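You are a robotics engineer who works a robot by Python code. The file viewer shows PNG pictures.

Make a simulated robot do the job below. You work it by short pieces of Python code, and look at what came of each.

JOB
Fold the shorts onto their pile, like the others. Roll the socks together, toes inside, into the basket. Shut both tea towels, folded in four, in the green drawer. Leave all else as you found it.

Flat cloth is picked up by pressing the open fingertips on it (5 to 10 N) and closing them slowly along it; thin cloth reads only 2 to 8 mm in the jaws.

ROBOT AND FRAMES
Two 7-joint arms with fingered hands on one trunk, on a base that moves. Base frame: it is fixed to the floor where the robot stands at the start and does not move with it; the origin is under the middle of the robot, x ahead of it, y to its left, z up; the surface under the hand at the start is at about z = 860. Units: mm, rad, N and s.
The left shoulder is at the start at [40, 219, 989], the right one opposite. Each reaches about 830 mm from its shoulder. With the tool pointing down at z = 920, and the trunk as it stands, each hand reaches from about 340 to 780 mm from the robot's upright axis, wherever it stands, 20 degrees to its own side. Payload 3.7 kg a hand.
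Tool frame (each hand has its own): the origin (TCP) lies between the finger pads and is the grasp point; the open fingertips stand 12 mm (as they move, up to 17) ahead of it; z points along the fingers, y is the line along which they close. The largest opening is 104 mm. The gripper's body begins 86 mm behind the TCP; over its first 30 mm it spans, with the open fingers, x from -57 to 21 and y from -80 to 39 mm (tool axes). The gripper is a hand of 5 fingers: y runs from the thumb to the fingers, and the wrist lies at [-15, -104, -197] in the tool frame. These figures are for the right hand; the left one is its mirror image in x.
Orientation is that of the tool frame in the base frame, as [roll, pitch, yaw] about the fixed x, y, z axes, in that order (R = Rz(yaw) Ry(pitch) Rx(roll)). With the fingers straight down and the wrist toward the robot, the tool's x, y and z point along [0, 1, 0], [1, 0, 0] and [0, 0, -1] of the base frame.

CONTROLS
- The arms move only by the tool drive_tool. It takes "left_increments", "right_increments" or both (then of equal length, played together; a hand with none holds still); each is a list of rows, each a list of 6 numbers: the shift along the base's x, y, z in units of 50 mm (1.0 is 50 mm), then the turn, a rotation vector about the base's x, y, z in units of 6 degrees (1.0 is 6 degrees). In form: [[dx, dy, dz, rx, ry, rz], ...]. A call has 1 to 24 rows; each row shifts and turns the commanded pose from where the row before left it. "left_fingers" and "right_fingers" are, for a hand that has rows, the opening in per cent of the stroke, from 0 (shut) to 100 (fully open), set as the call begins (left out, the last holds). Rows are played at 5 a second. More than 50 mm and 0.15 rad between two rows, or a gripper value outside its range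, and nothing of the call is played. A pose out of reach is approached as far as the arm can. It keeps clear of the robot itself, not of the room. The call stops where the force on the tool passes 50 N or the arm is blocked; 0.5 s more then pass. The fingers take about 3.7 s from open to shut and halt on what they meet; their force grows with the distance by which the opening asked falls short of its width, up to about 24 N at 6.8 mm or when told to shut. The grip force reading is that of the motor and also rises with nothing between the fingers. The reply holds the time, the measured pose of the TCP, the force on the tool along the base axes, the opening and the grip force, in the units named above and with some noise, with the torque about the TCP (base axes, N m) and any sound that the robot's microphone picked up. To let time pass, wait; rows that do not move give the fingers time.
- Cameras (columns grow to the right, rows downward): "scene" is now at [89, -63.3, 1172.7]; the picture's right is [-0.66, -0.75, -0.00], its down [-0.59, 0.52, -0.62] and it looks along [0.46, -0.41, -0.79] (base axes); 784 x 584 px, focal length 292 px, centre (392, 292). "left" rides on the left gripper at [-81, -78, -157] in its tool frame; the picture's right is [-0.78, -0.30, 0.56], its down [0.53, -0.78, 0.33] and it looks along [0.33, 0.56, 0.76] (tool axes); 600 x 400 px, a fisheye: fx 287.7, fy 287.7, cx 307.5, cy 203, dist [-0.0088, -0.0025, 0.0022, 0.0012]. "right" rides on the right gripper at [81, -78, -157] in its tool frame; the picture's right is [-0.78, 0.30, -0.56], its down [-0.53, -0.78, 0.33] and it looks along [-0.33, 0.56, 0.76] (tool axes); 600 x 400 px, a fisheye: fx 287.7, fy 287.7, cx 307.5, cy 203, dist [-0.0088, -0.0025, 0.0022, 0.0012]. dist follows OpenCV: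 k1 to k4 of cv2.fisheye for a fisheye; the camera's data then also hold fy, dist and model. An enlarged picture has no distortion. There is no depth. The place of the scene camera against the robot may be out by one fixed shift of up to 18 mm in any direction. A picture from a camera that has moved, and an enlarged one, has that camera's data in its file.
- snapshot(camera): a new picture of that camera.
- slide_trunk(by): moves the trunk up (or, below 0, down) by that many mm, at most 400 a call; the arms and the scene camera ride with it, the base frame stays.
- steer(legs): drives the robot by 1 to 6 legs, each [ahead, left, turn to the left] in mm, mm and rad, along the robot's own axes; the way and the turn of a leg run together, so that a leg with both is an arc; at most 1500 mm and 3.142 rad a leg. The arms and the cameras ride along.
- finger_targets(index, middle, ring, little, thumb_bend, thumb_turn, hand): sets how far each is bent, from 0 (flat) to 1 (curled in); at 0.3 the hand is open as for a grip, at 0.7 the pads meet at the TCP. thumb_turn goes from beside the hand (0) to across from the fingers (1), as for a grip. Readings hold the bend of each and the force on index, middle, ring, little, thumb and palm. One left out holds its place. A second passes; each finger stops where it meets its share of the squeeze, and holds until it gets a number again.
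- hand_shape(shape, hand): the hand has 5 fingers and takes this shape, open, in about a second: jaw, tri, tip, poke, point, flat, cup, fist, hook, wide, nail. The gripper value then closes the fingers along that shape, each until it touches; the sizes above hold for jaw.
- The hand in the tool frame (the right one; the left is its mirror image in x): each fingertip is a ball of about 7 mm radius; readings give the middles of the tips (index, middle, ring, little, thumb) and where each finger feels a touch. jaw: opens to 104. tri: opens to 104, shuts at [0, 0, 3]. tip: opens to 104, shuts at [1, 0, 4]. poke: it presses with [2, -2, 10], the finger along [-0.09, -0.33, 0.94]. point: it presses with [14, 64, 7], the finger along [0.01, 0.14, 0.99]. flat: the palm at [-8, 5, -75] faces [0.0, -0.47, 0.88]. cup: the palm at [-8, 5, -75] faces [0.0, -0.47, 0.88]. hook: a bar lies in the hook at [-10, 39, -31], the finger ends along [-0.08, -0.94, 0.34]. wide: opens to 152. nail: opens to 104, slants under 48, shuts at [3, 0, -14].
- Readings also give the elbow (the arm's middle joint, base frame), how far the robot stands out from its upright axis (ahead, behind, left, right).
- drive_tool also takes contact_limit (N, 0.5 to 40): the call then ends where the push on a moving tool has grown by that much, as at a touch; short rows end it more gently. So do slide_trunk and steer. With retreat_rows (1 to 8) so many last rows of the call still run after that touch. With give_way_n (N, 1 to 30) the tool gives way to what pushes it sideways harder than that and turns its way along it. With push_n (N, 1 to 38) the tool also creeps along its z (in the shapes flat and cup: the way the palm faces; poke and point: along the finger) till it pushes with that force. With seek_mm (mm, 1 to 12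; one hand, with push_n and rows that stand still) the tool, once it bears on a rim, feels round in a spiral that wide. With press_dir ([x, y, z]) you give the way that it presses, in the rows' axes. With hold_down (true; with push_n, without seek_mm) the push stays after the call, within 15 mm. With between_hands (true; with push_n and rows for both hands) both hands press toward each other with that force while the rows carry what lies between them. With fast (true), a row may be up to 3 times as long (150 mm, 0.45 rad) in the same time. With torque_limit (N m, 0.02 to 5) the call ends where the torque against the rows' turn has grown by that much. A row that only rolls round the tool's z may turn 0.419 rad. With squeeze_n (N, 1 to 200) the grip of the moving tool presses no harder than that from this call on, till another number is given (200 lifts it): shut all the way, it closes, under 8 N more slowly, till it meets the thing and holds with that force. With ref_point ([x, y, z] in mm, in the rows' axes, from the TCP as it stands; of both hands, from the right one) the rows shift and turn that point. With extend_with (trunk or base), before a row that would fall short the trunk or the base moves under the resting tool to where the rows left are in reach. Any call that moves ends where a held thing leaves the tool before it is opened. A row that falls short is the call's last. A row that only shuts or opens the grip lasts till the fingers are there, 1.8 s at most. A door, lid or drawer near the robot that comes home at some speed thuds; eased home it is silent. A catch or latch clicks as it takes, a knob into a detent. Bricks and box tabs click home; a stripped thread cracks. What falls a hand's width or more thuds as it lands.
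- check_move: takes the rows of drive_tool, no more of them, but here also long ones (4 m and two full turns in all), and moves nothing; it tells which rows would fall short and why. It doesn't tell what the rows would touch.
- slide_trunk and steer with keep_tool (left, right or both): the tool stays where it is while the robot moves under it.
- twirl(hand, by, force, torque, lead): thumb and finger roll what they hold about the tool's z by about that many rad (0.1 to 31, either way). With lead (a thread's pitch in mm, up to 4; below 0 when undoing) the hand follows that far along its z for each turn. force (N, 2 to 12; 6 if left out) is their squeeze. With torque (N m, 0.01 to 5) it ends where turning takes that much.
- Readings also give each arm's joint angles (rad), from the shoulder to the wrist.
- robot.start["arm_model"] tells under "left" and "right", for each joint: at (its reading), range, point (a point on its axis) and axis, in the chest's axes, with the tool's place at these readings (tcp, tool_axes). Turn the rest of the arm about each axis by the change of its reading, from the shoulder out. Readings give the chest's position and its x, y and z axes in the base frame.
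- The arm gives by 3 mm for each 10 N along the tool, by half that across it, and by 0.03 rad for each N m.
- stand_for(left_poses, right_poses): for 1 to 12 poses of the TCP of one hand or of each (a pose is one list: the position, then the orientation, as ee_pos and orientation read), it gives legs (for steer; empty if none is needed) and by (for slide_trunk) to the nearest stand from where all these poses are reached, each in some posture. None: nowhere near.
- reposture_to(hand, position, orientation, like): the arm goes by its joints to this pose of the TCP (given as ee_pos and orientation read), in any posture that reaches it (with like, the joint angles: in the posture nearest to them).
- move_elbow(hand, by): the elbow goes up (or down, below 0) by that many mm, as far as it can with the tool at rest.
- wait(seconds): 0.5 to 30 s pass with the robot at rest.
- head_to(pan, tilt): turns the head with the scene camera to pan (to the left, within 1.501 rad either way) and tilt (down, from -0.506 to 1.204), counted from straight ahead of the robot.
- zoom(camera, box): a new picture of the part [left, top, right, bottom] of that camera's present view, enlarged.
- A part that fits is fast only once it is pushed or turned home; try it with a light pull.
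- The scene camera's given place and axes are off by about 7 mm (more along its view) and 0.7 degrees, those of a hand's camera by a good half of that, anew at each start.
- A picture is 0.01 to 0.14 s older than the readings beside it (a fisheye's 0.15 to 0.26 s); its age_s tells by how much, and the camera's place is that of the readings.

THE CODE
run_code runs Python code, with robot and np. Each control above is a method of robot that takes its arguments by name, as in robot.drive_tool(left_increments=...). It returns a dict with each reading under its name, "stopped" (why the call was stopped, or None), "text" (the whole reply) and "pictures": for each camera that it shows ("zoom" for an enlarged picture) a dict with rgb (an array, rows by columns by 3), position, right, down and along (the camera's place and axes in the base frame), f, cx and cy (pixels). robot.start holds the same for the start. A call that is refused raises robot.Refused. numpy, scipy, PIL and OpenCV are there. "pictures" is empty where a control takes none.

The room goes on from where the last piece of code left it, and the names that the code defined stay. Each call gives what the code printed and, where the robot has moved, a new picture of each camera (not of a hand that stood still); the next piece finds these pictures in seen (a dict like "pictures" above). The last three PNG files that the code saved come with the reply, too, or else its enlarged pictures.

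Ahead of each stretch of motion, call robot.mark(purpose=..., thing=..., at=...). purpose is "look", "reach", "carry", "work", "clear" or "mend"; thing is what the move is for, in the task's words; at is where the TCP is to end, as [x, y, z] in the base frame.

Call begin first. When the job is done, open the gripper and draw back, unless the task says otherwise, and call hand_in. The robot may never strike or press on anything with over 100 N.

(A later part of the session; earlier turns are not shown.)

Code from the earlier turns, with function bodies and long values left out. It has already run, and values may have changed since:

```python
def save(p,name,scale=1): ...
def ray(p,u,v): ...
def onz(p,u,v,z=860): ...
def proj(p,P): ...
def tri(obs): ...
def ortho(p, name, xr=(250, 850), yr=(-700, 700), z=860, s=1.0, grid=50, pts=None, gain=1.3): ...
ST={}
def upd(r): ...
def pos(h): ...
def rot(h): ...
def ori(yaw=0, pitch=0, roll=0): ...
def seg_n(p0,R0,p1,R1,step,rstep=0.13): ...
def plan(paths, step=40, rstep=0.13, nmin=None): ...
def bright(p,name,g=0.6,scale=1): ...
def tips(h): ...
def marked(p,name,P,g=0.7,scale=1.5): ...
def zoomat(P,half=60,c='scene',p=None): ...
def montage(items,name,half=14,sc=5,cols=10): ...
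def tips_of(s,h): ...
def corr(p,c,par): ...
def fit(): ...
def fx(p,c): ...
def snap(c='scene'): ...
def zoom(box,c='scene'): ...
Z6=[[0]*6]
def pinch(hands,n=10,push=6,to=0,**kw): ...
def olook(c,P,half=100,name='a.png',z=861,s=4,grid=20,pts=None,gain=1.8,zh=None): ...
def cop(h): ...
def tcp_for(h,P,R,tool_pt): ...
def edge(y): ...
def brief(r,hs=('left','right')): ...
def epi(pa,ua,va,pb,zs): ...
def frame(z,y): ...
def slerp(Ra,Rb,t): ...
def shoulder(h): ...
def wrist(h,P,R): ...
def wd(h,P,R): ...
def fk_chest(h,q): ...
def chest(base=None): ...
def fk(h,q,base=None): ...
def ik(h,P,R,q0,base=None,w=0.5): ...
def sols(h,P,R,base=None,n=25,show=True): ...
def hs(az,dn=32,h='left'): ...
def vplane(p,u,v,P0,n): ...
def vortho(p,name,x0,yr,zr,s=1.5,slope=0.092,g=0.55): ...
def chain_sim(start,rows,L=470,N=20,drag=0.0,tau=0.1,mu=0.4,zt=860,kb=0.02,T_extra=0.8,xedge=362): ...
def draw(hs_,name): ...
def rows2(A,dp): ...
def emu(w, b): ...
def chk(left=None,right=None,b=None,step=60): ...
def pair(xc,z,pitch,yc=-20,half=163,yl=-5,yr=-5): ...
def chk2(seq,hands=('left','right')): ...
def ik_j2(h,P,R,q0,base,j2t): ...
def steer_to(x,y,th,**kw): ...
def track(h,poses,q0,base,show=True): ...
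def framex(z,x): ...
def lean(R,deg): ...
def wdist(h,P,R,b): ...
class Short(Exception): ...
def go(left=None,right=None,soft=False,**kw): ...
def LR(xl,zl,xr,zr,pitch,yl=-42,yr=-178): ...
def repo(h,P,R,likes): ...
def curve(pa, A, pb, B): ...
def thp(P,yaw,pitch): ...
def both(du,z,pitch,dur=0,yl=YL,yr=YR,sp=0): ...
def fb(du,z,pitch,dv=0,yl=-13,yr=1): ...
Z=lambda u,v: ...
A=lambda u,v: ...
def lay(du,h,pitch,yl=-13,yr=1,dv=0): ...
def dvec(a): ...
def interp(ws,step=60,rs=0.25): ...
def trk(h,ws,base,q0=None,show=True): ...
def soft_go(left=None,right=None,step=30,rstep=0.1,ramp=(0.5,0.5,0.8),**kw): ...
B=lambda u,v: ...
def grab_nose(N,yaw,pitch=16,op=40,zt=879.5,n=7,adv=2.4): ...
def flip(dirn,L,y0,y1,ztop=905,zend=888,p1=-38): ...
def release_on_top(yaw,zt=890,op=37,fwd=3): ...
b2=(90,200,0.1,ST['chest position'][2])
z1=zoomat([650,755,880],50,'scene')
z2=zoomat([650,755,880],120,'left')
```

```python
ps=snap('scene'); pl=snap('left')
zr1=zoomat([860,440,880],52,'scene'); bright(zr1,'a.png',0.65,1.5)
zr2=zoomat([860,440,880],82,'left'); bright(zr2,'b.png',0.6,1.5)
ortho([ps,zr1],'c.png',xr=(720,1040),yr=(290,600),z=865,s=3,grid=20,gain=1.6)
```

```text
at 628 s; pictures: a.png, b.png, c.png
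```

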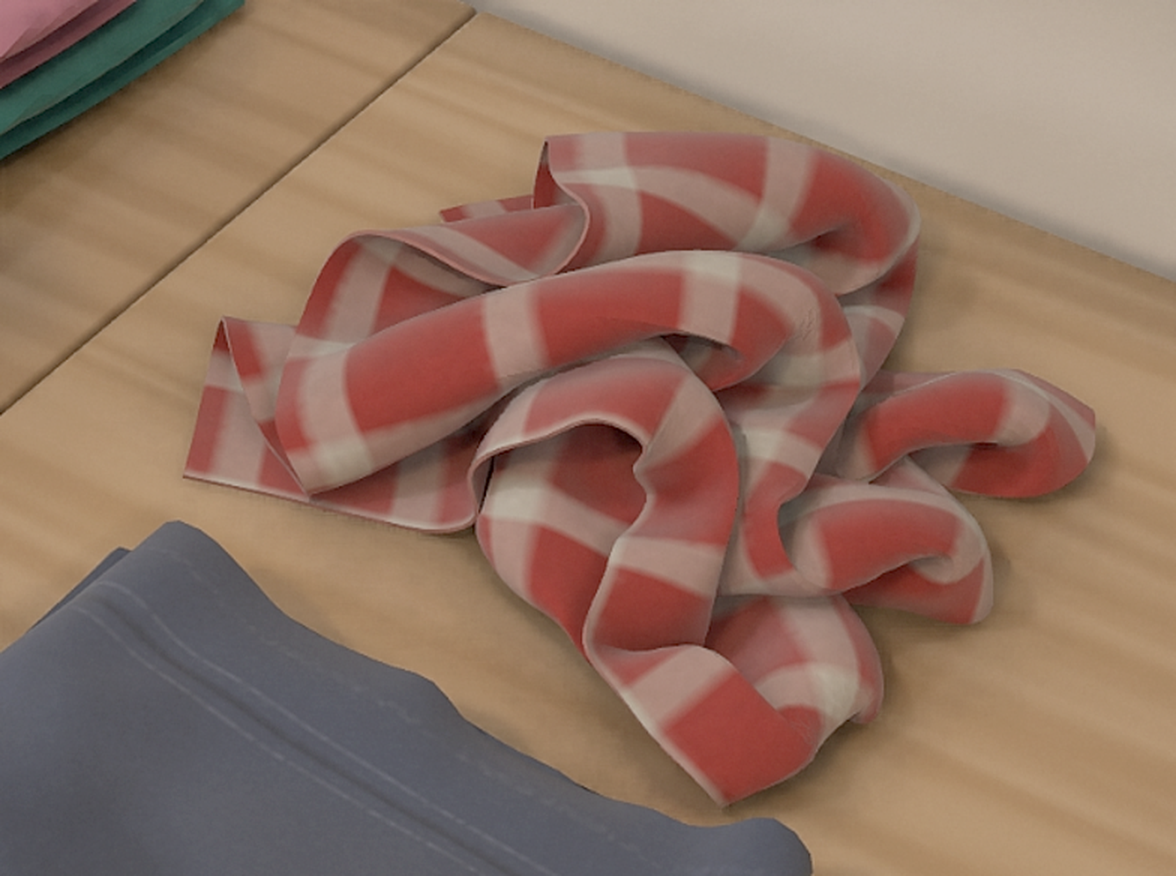

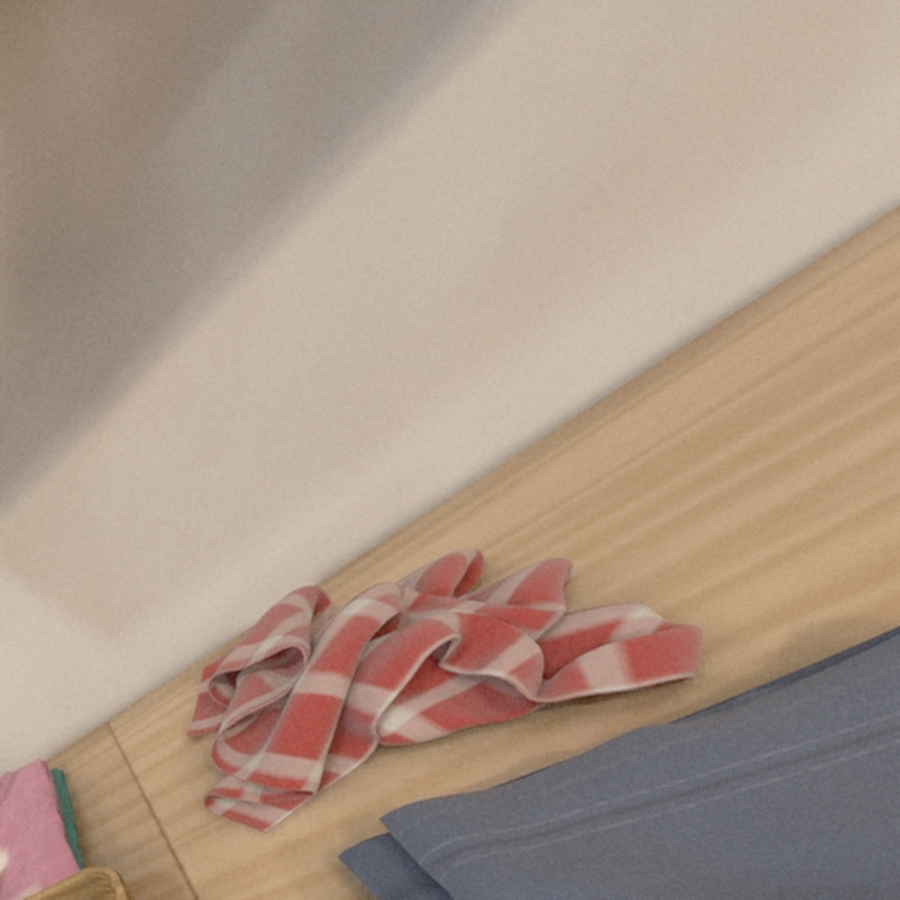

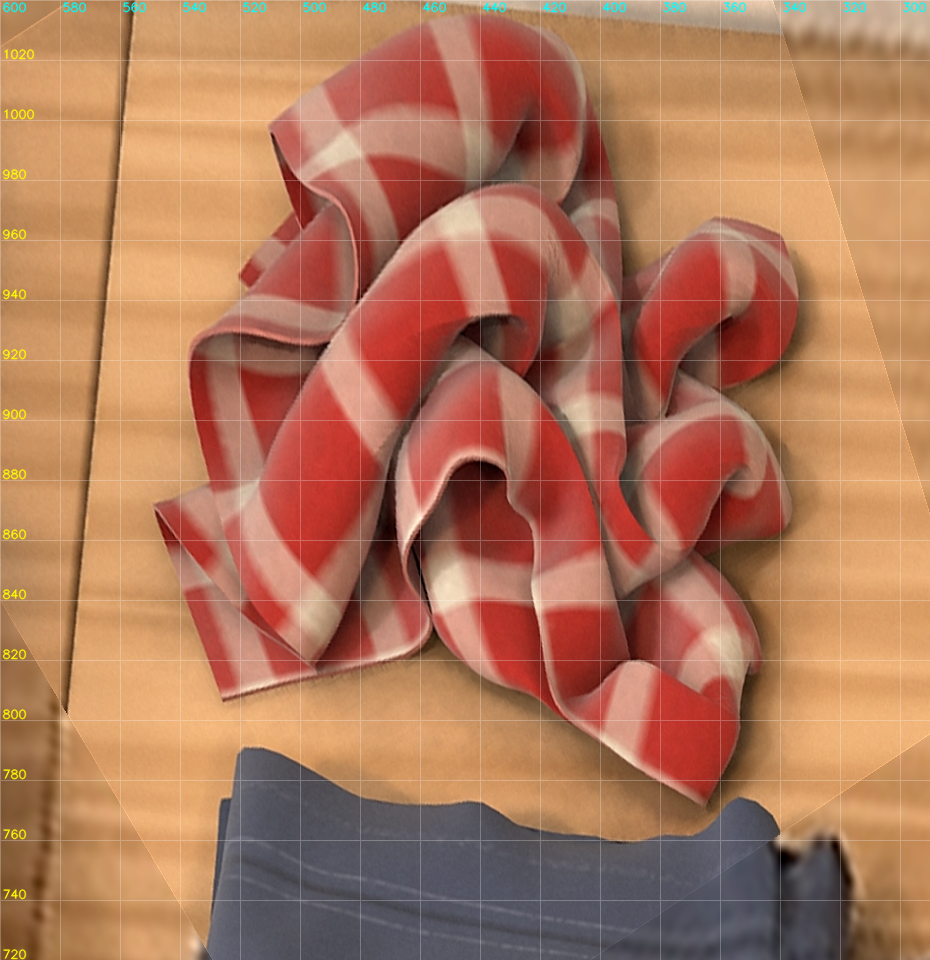

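```python
def T2(a,b,pa=None,pb=None,s=1.5):
    r=tri([(pa,a[0]/s,a[1]/s),(pb,b[0]/s,b[1]/s)]); return r
pts={'A':((185,476),(267,831)),'A1':((223,318),(206,801)),'pleat':((310,495),(316,792)),'B':((724,805),(694,677)),'B1':((822,745),(701,628)),'C':((440,213),(190,737)),'e1':((470,525),(378,742)),'arch':((600,420),(445,640)),'e3':((588,650),(537,700)),'pilecorner':((178,521),(381,820)),'pile2':((122,548),(339,855))}
for k,(a,b_) in pts.items(): print(k,T2(a,b_,zr1,zr2))
print(ps['position'],shoulder('left',b2) if True else '')
zA=zoomat([810,505,875],22,'scene'); bright(zA,'a.png',0.65,1.2)
zB=zoomat([770,365,880],22,'scene'); bright(zB,'b.png',0.65,1.2)
```

```text
A (array([817. , 530.2, 854.6]), array([0.9, 0.9]))
A1 (array([866.3, 547.4, 865. ]), array([3.1, 3.1]))
pleat (array([822.8, 497.2, 859.9]), array([0.6, 0.6]))
B (array([777.3, 366.1, 858.5]), array([1.1, 1.1]))
B1 (array([796.1, 352.6, 868.3]), array([2.6, 2.6]))
C (array([955.5, 523.1, 856.8]), array([1.6, 1.6]))
e1 (array([833.2, 457.1, 862.2]), array([0., 0.]))
arch (array([829.6, 429.9, 911.1]), array([0.2, 0.2]))
e3 (array([795.6, 410.4, 872.3]), array([0., 0.]))
pilecorner (array([753.2, 503.4, 896.6]), array([2.6, 2.6]))
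pile2 (array([758.5, 519.6, 876.6]), array([2.3, 2.3]))
Traceback (most recent call last):
  File "code211", line 6, in <module>
    print(ps['position'],shoulder('left',b2) if True else '')
                         ~~~~~~~~^^^^^^^^^^^
TypeError: shoulder() takes 1 positional argument but 2 were given
at 628 s; pictures: none, as the robot has not moved
```

```python
zA=zoomat([830,510,865],20,'scene'); bright(zA,'a.png',0.65,1.2)
zB=zoomat([790,370,865],20,'scene'); bright(zB,'b.png',0.65,1.2)
print(ps['position'],shoulder('left'),shoulder('right'),ST['trunk travel left (down, up)'])
```

```text
[ 200.33507397  257.57618592 1420.32297307] [ 109.89338  421.9038  1219.46284] [ 151.94138  -14.0814  1219.59424] [-456.0, 15.0]
at 628 s; pictures: a.png, b.png
```

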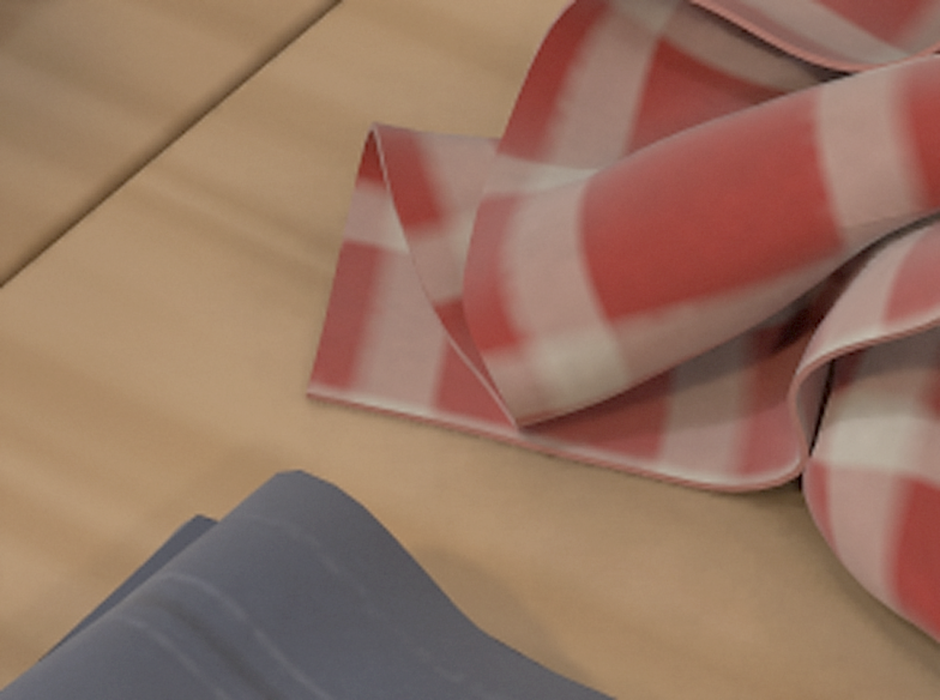

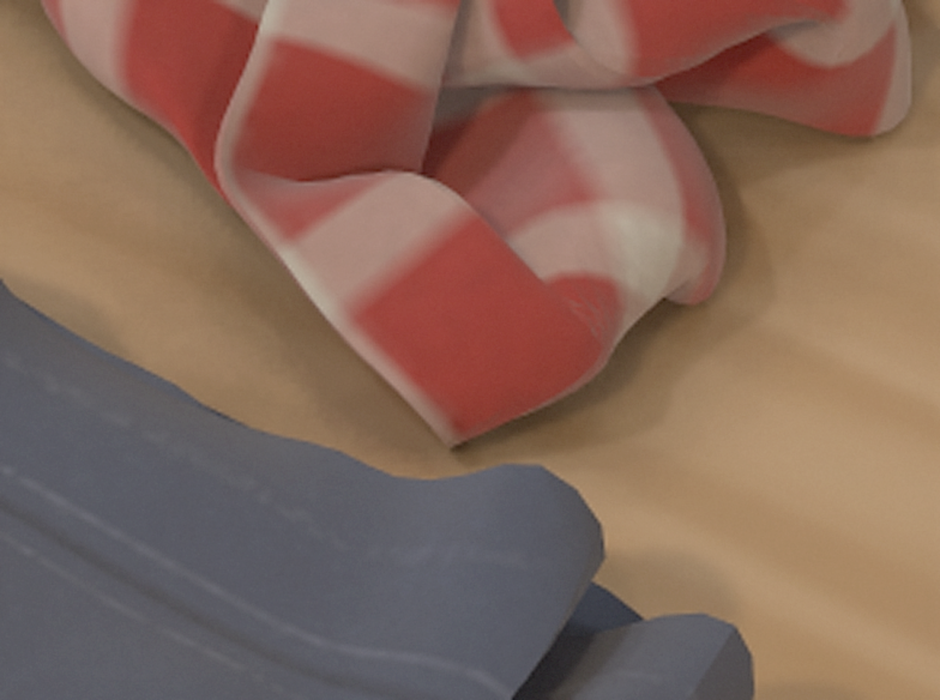

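```python
def nose_pose(N,yaw,pitch,op,zt,back=12):
    d=dvec(yaw); w=(op*1.04+14)/2
    return np.r_[N[:2],zt]+(w*np.cos(np.radians(pitch))-back)*d, ori(yaw,pitch)
b=tuple(ST['robot x, y, heading'])+(ST['chest position'][2],)
for yaw,pitch in [(25,24),(30,28)]:
    P,R=nose_pose((775,366),yaw,pitch,45,880)
    print(P,wd('right',P,R),wd('right',P+17*dvec(yaw),R))
    chk(right=[((640,200,1000),ori(45,22)),(P+[0,0,60],R),(P,R),(P+17*dvec(yaw),R)])
for b_ in [(110,205,0.25,b[3]),(90,200,0.1,b[3]-100)]:
    P,R=nose_pose((775,366),24,24,45,880)
    w0=(pos('right'),rot('right'))
    trk('right',[w0,((640,200,1000),ori(45,22)),(P+[0,0,60],R),(P,R),(P+17*dvec(24),R)],b_)
```

```text
[789.29408876 372.66544306 880.        ] 605 620
None right hand would fall short: row 4 (row 4: the arm is stretched; short by 10.0 mm and 0.0 rad; the last pose is in reach with the trunk moved by -50.0 mm; with extend_with the robot looks for a place 
[787.85320854 373.42080341 880.        ] 600 616
None right hand would fall short: row 4 (row 4: the arm is stretched; short by 5.0 mm and 0.0 rad; the last pose is in reach with the trunk moved by -50.0 mm; with extend_with the robot looks for a place f
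r [495.  18. 990.] [ 0.94  1.73 -1.29  2.17  2.46 -0.64 -1.32] err 0 marg 0.35 elb [ 258. -307. 1245.]
r [ 640  200 1000] [ 0.81  0.93 -0.91  2.09  0.71 -0.85  0.57] err 0 marg 0.31 elb [ 412. -195. 1091.]
r [789. 372. 940.] [ 1.06  0.18 -1.14  1.13  0.18 -0.84  0.96] err 0 marg 0.58 elb [ 482.   37. 1074.]
r [789. 372. 880.] [ 1.    0.14 -1.2   0.99  0.08 -0.71  1.07] err 0 marg 0.54 elb [ 471.   47. 1056.]
r [805. 379. 880.] [ 1.05  0.09 -1.23  0.86  0.12 -0.64  1.06] err 0 marg 0.49 elb [ 474.   65. 1068.]
r [495.  18. 990.] [ 0.55  1.21 -0.26  2.04  2.01 -1.21 -0.67] err 0 marg 0.47 elb [ 258. -297. 1031.]
r [ 640  200 1000] [ 1.17  0.68 -0.98  1.9   0.97 -1.02  0.43] err 0 marg 0.46 elb [ 409. -175. 1032.]
r [789. 372. 940.] [ 1.38 -0.05 -1.33  0.87  0.54 -0.79  0.86] err 0 marg 0.35 elb [ 457.   54. 1066.]
r [789. 372. 880.] [ 1.29 -0.07 -1.36  0.79  0.44 -0.68  0.92] err 0 marg 0.33 elb [ 449.   61. 1037.]
r [805. 379. 880.] [ 1.31 -0.16 -1.37  0.6   0.52 -0.59  0.84] err 0 marg 0.24 elb [ 444.   88. 1046.]
at 628 s; pictures: scene
```

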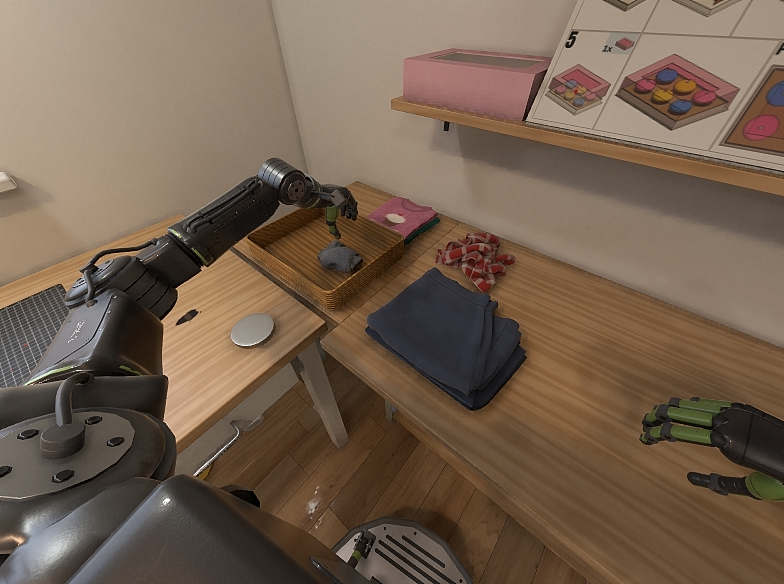

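```python
robot.mark(purpose='reach',thing='red tea towel',at=[790,372,878])
steer_to(122,212,0.28)
print(pos('left'),pos('right'),ST['right_elbow'])
P,R=nose_pose((775,366),25,13,48,876,back=10)
print(P,wd('right',P,R))
b=tuple(ST['robot x, y, heading'])+(ST['chest position'][2],)
WR=[((660,230,1000),ori(48,17)),(P+[-8,-4,62],R)]
WLf=[((610,700,1035),ori(0,14)),((640,590,1030),ori(-15,16))]
trk('right',[(pos('right'),rot('right'))]+WR+[(P,R)],b); trk('left',[(pos('left'),rot('left'))]+WLf,b)
go(left=WLf,right=WR,step=35,rstep=0.12,rf=48)
```

```text
base [120.9, 208.2, 0.282] None
[ 579.6  819.  1009.9] [553.3 106.6 990. ] [353.1, -256.2, 1111.0]
[794.16013263 374.93451658 876.        ] 560
r [553. 107. 990.] [ 0.27  1.13 -0.26  2.01  1.89 -1.09 -0.86] err 0 marg 0.5 elb [ 352. -248. 1093.]
r [ 660  230 1000] [ 0.75  0.77 -0.73  2.    0.8  -1.06  0.37] err 0 marg 0.46 elb [ 444. -145. 1058.]
r [786. 371. 938.] [ 1.14  0.22 -1.18  1.13  0.47 -0.97  0.83] err 0 marg 0.62 elb [ 510.   43. 1097.]
r [794. 375. 876.] [ 1.09  0.15 -1.24  0.94  0.42 -0.8   0.86] err 0 marg 0.55 elb [ 500.   62. 1080.]
l [ 580.  819. 1010.] [ 0.96  1.09 -0.78  1.38  1.07 -0.91  0.24] err 0 marg 1.1 elb [ 155.  734. 1138.]
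l [ 610  700 1035] [ 1.03  1.04 -0.86  1.57  1.18 -0.91  0.15] err 0 marg 0.95 elb [ 174.  730. 1141.]
l [ 640  590 1030] [ 1.06  0.89 -0.93  1.61  1.22 -0.89  0.05] err 0 marg 0.9 elb [ 216.  712. 1126.]
t 632.9 stopped: None
  left [639.3, 590.9, 1030.3] y [ 0.93 -0.25  0.28] z [ 0.27 -0.08 -0.96] F [0.3, -0.1, 0.6] w 54.6 gf 0.0 ff [0.0, 0.0, 0.0, 0.0, 0.1, 0.0] elb [216.2, 707.9, 1113.0]
  right [785.6, 370.5, 937.6] y [0.88 0.42 0.22] z [ 0.2   0.09 -0.98] F [-0.5, 0.3, 0.2] w 50.4 gf 0.1 ff [0.0, 0.0, 0.1, 0.0, 0.1, 0.0] elb [482.0, 64.0, 1049.1]
  >> stops so far: 4, the hardest at 55 N
at 633 s; pictures: scene, right, left
```

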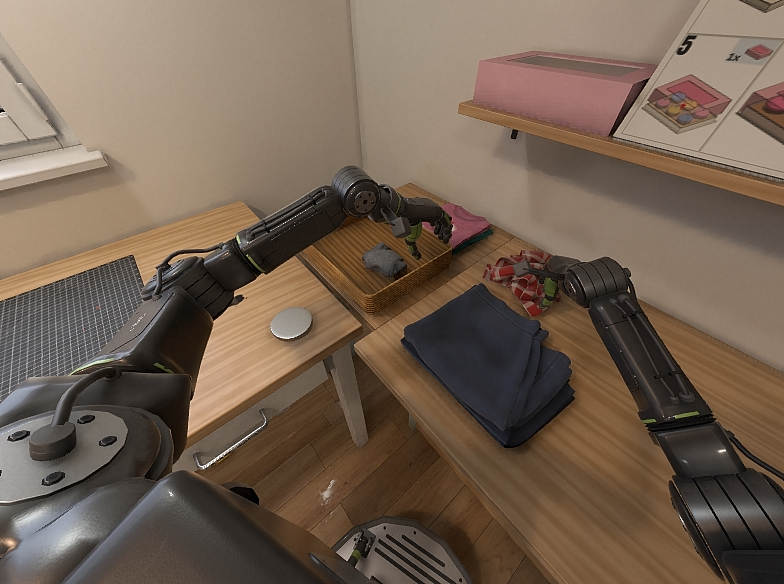

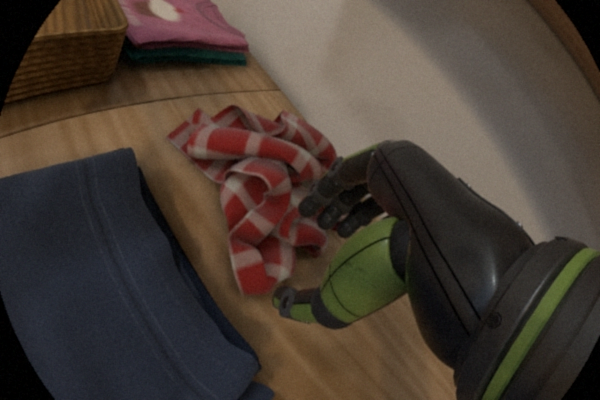

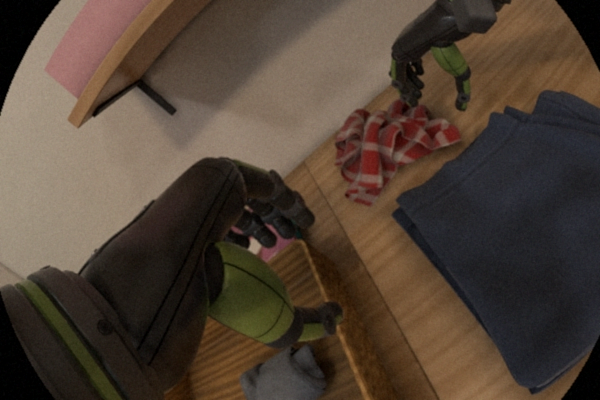

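```python
pr=snap('right'); z3=zoomat([795,375,865],70,'right'); bright(z3,'a.png',0.6,1.5)
Tt=tips('right'); th=P+R.apply([0,-32,2]); ix=P+R.apply([6,31,3]); md=P+R.apply([-11,31,4]); rg=P+R.apply([-28,32,0])
ortho([pr,z3],'b.png',xr=(710,890),yr=(290,470),z=861,s=5,grid=20,gain=1.8,pts=[th,ix,md,rg])
z2=zoomat([795,375,865],50,'left'); bright(z2,'c.png',0.6,1.5)
print(th,ix,md,rg)
```

```text
[766.30934875 361.94748277 866.85282613] [819.61150223 393.42295265 880.05037249] [826.99988757 378.11078869 879.07600243] [834.25197763 362.7350692  883.19843374]
at 633 s; pictures: a.png, b.png, c.png
```

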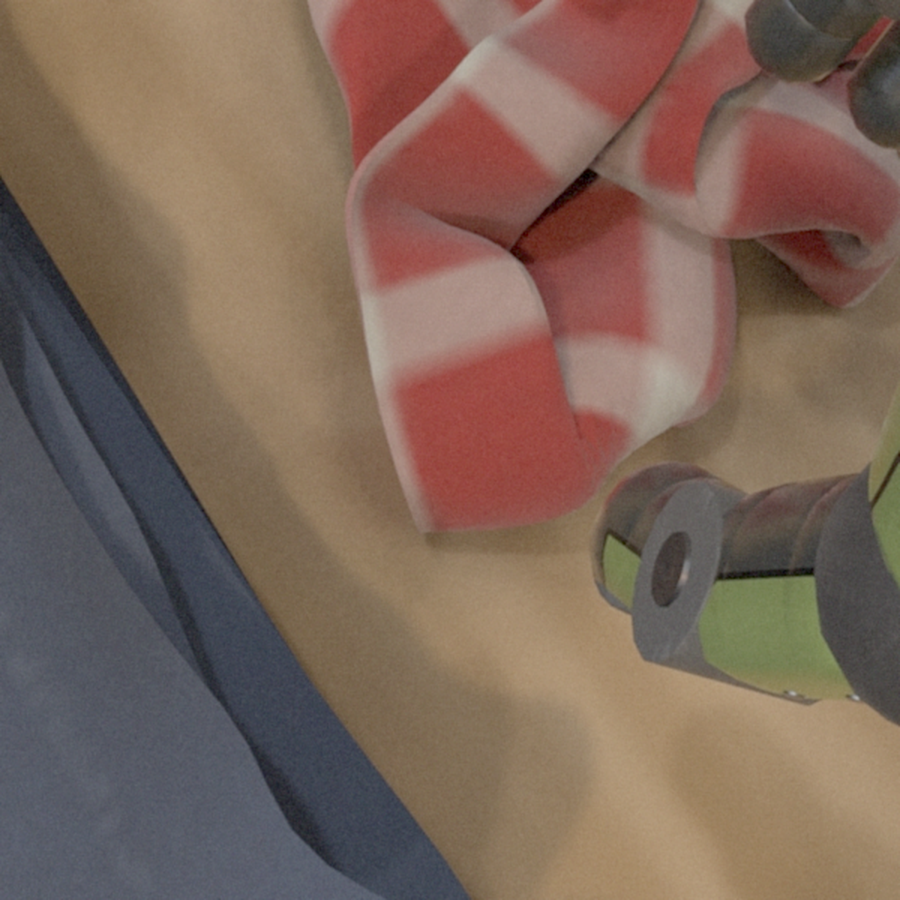

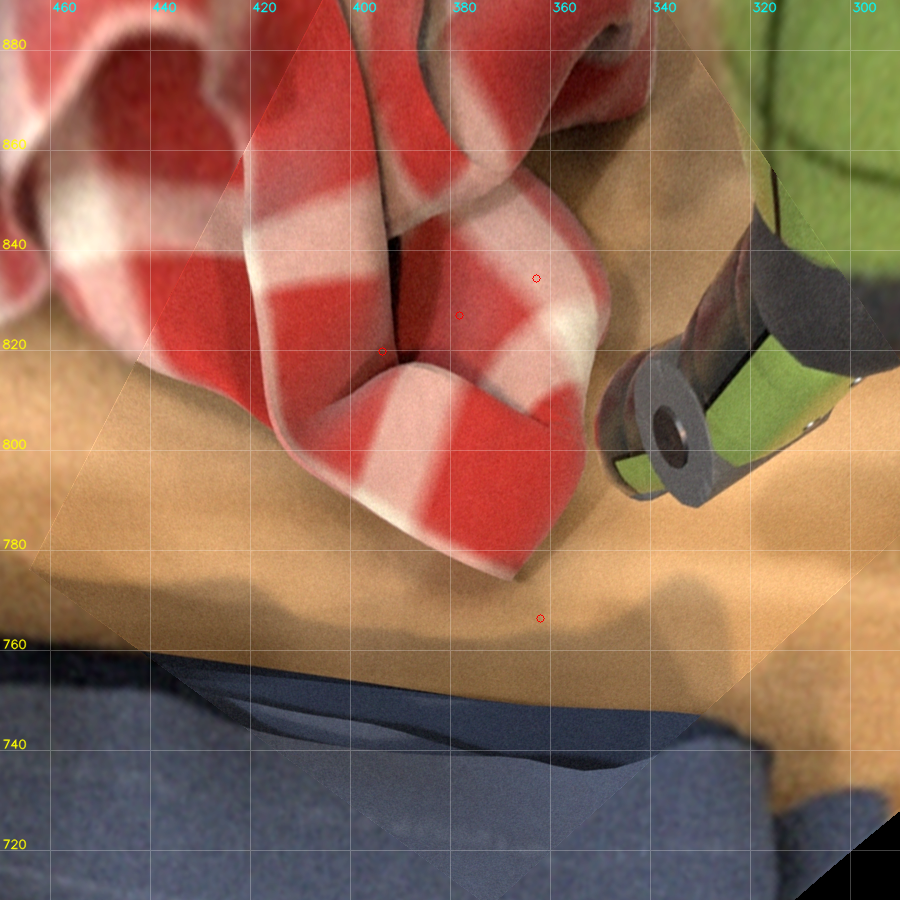

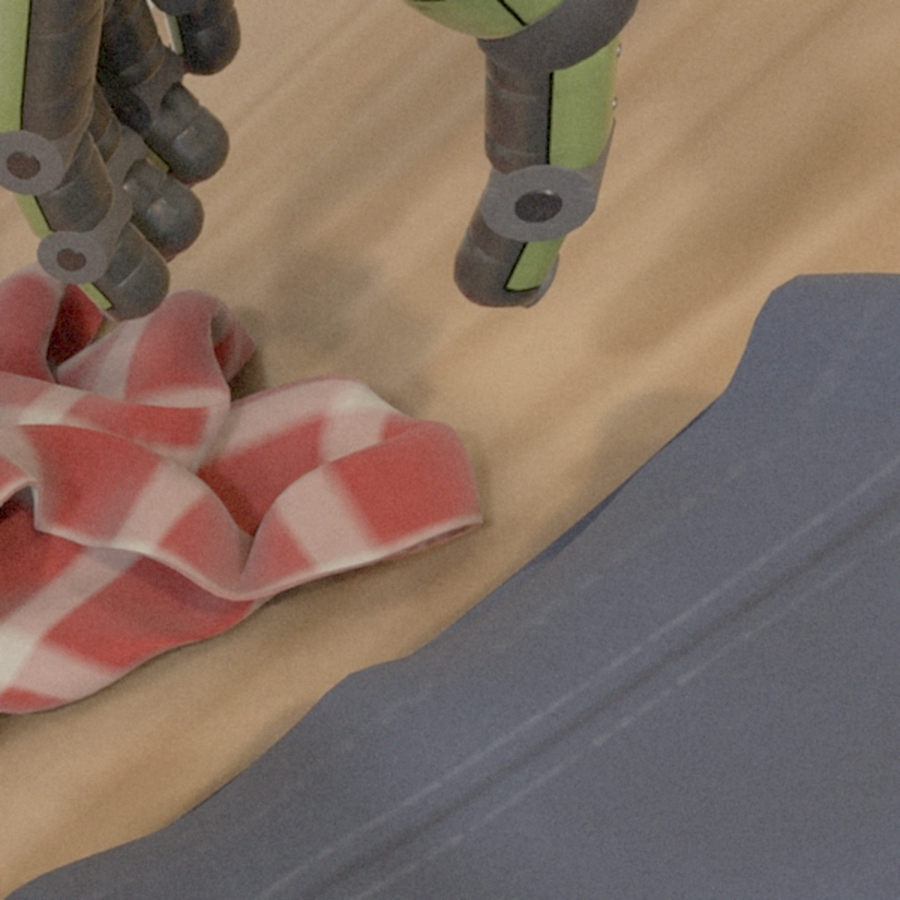

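```python
def grab_edge(h,N,yaw,pitch=13,op=38,zt=875,back=10,n=7,adv=1.2,push=5,pre=25):
    P,R=nose_pose(N,yaw,pitch,op,zt,back); d=dvec(yaw)
    go(**{h:[(P+[0,0,pre],R),(P,R)],('lf' if h=='left' else 'rf'):op},step=14,quiet=True)
    r=upd(robot.drive_tool(**{h+'_increments':Z6*3},push_n=push,press_dir=[0,0,-1])); print(pos(h),ST[h+'_finger forces'],ST[h+'_ft_force'])
    rows=[list(d*adv/50+[0,0,-0.3/50])+[0,0,0]]*n+Z6*3
    r=upd(robot.drive_tool(**{h+'_increments':rows,h+'_fingers':0},push_n=push,press_dir=[0,0,-1])); brief(r,(h,)); print(ST[h+'_fingertips'])
grab_edge('right',(775,368),21,13,38,875)
z3=zoomat(pos('right'),70,'right'); bright(z3,'a.png',0.6,1.5)
z2=zoomat(pos('right'),50,'left'); bright(z2,'c.png',0.6,1.5)
```

```text
[790.3 373.7 877.7] [0.1, 0.1, 0.1, 0.0, 4.4, 0.1] [-1.8, -0.5, 4.6]
t 637.5 stopped: None
  right [798.2, 376.7, 874.2] y [0.91 0.34 0.23] z [ 0.22  0.09 -0.97] F [-1.7, 0.1, 4.8] w 0.0 gf 24.0 ff [0.0, 0.1, 0.1, 0.1, 1.7, 0.0] elb [468.9, 88.1, 1038.0]
  >> left_mean force: [0.35, -0.11, 0.58]
  >> right_mean force: [-0.75, -0.13, 5.42]
  >> right_touch: [-, -, -, -, [2.4, -12.8, 13.6]]
  >> stops so far: 4, the hardest at 55 N
[[6.1, 6.1, 5.1], [-11.1, 3.6, 5.6], [-26.7, 0.2, -0.2], [-43.2, 1.7, -12.7], [0.7, -8.7, 3.6]]
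at 638 s; pictures: scene, right, a.png, c.png
```

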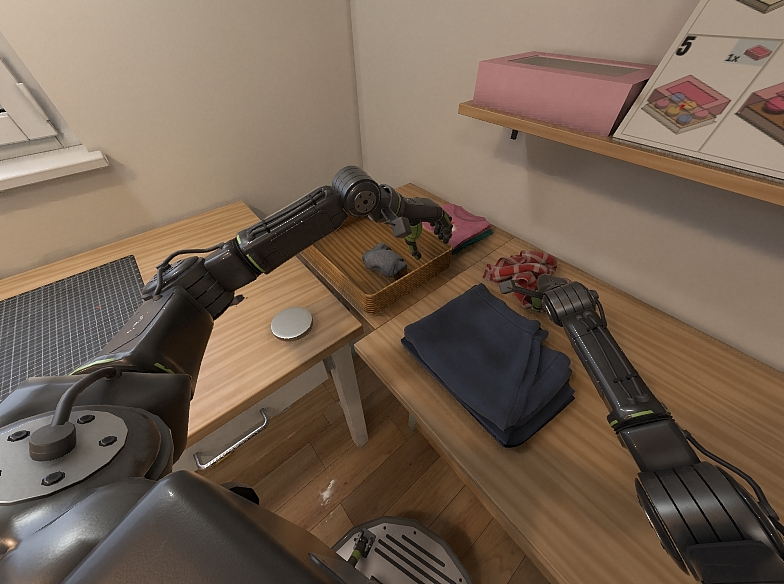

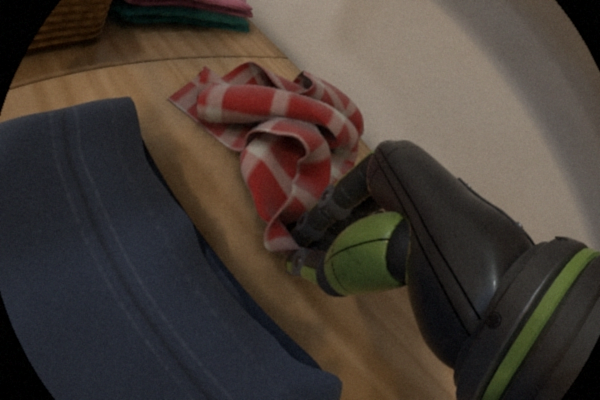

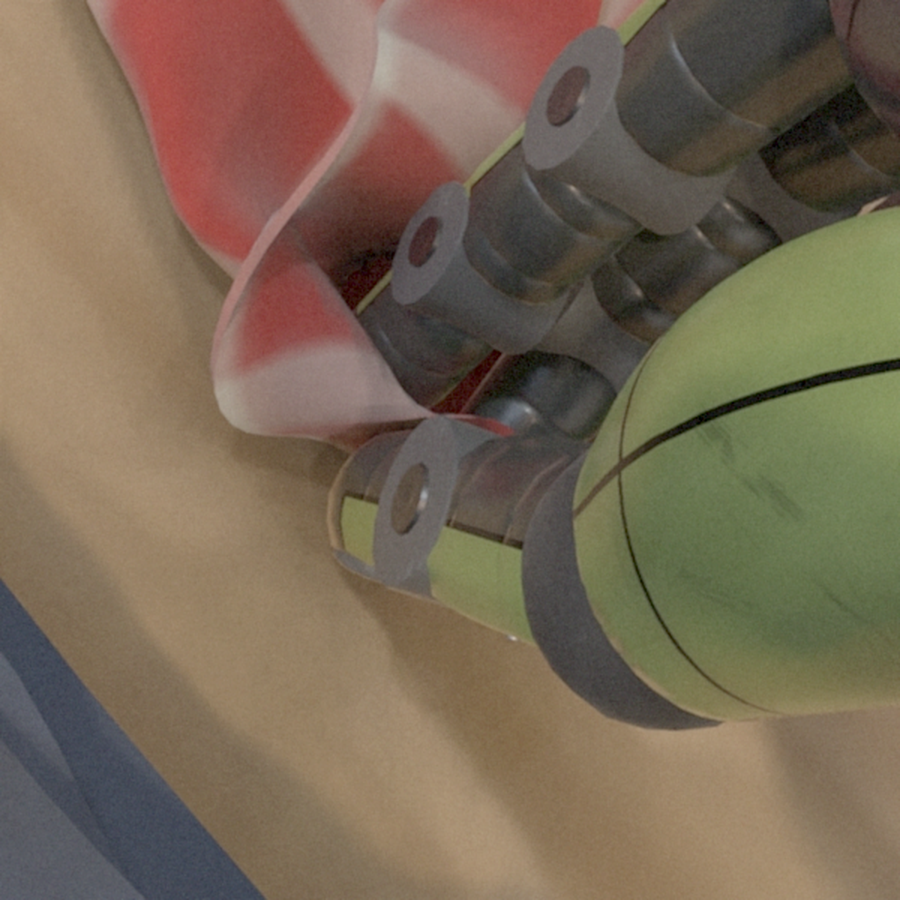

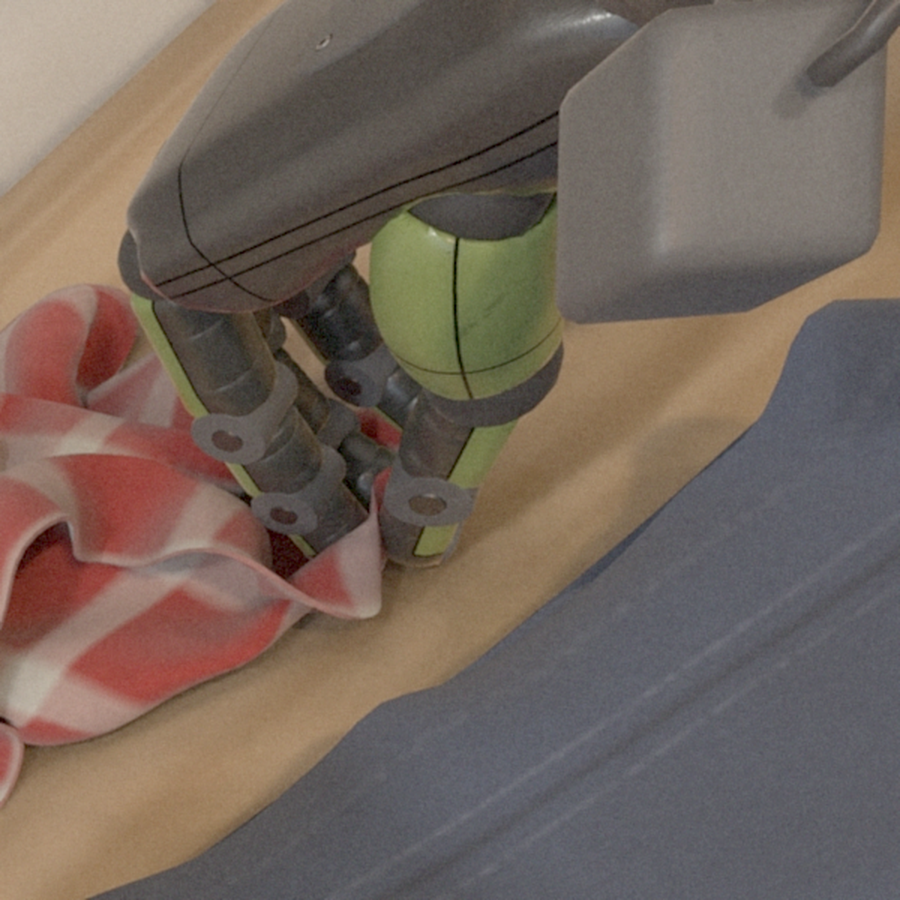

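```python
robot.mark(purpose='carry',thing='red tea towel',at=[640,-250,1080])
go(right=[((798,374,920),ori(21,16)),((792,335,1000),ori(21,24)),((772,250,1075),ori(21,32))],step=25,rstep=0.1)
ps=snap('scene'); z1=zoomat([820,350,950],100,'scene'); bright(z1,'a.png',0.65,1.3)
z3=zoomat(pos('right')-[0,0,20],90,'right'); bright(z3,'b.png',0.6,1.2)
z2=zoomat([830,380,930],120,'left'); bright(z2,'c.png',0.6,1.5)
```

```text
t 640.6 stopped: None
  right [772.2, 248.9, 1072.1] y [0.79 0.3  0.53] z [ 0.49  0.18 -0.85] F [-0.1, 0.4, -0.2] w 0.0 gf 24.0 ff [0.1, 0.1, 0.1, 0.0, 0.0, 0.1] elb [471.0, -55.0, 1036.0]
  >> stops so far: 4, the hardest at 55 N
at 641 s; pictures: scene, right, a.png, b.png, c.png
```

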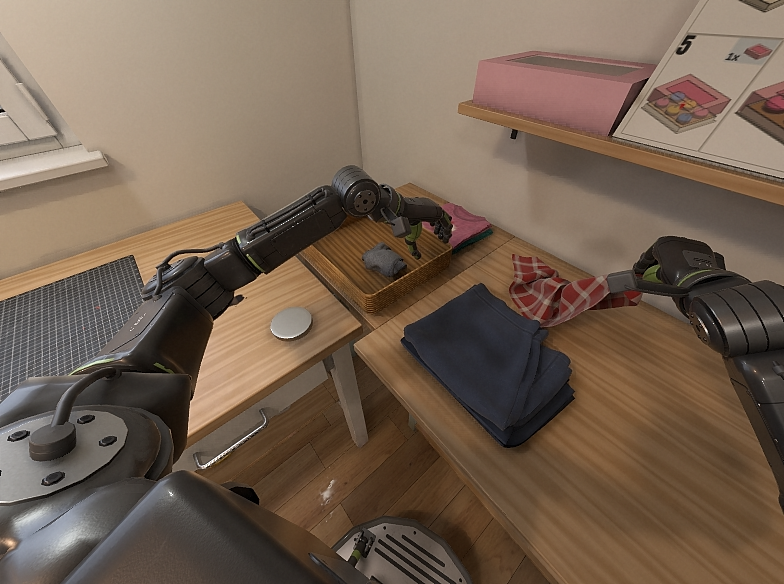

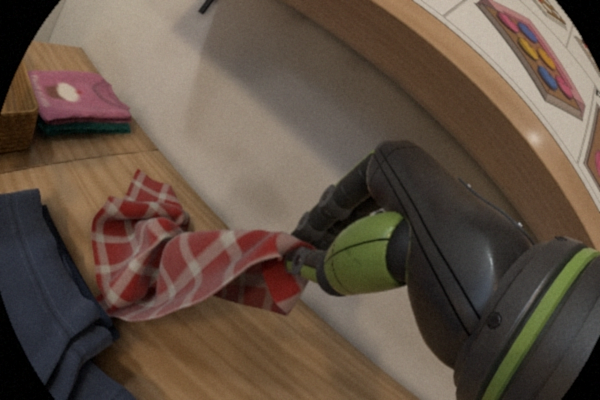

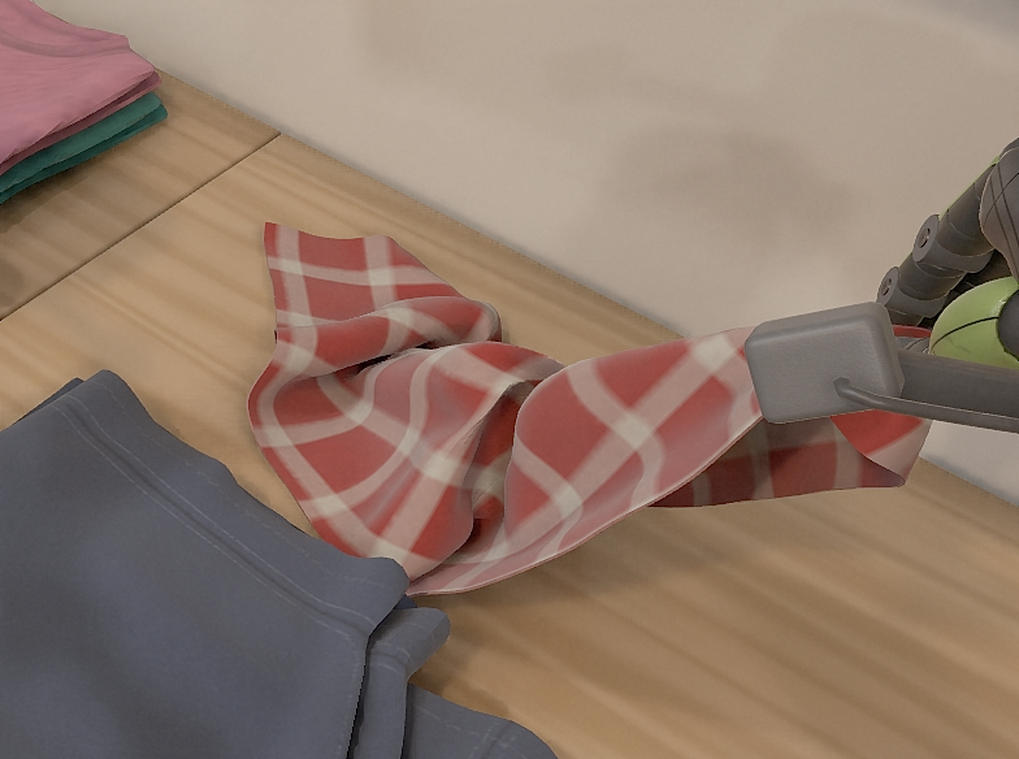

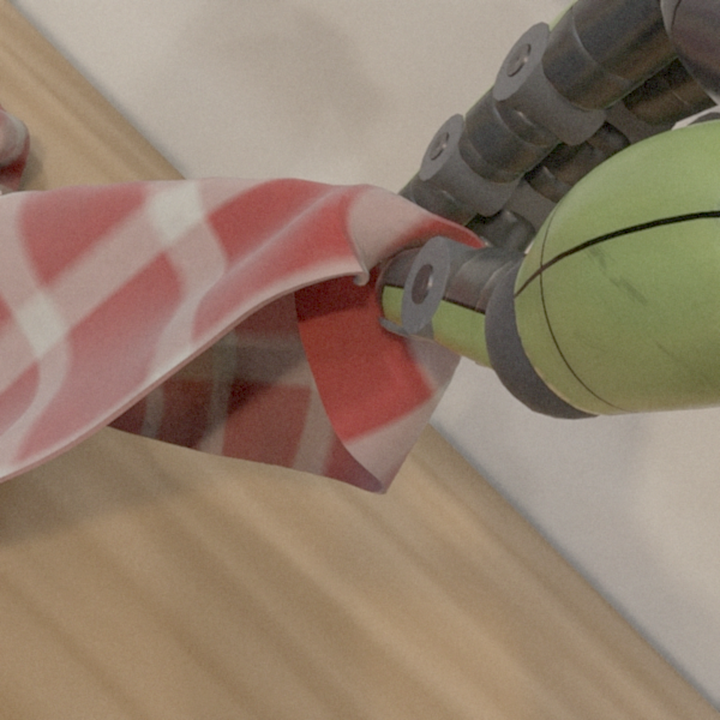

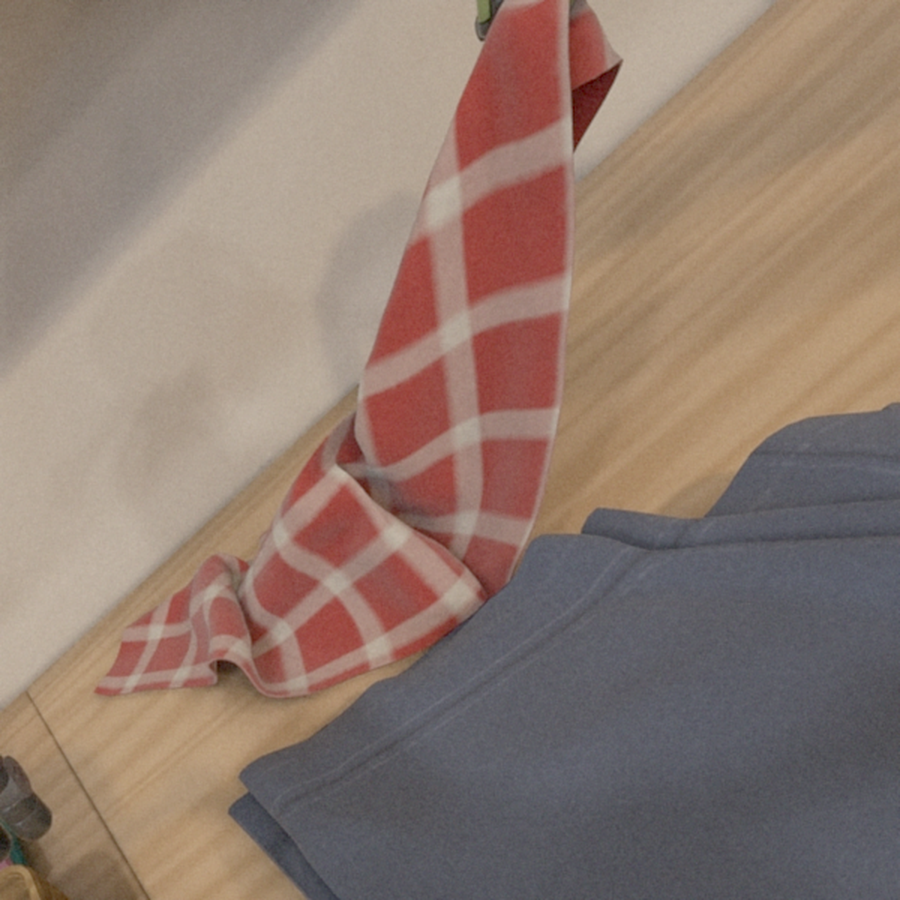

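```python
steer_to(30,-70,-0.092)
upd(robot.head_to(pan=0.0,tilt=0.8))
print(pos('left'),pos('right'),ST['left_elbow'],ST['right_elbow'])
ps=snap('scene'); z1=zoomat([700,-150,900],130,'scene'); bright(z1,'a.png',0.65,1.3)
z2=zoomat([700,-150,930],120,'left'); bright(z2,'c.png',0.6,1.5)
```

```text
base [35.3, -64.3, -0.094] None
[ 651.    98.7 1030.7] [ 650.  -267.3 1072.2] [298.9, 362.1, 1113.1] [258.9, -441.1, 1036.1]
at 645 s; pictures: scene, right, left, a.png, c.png
```

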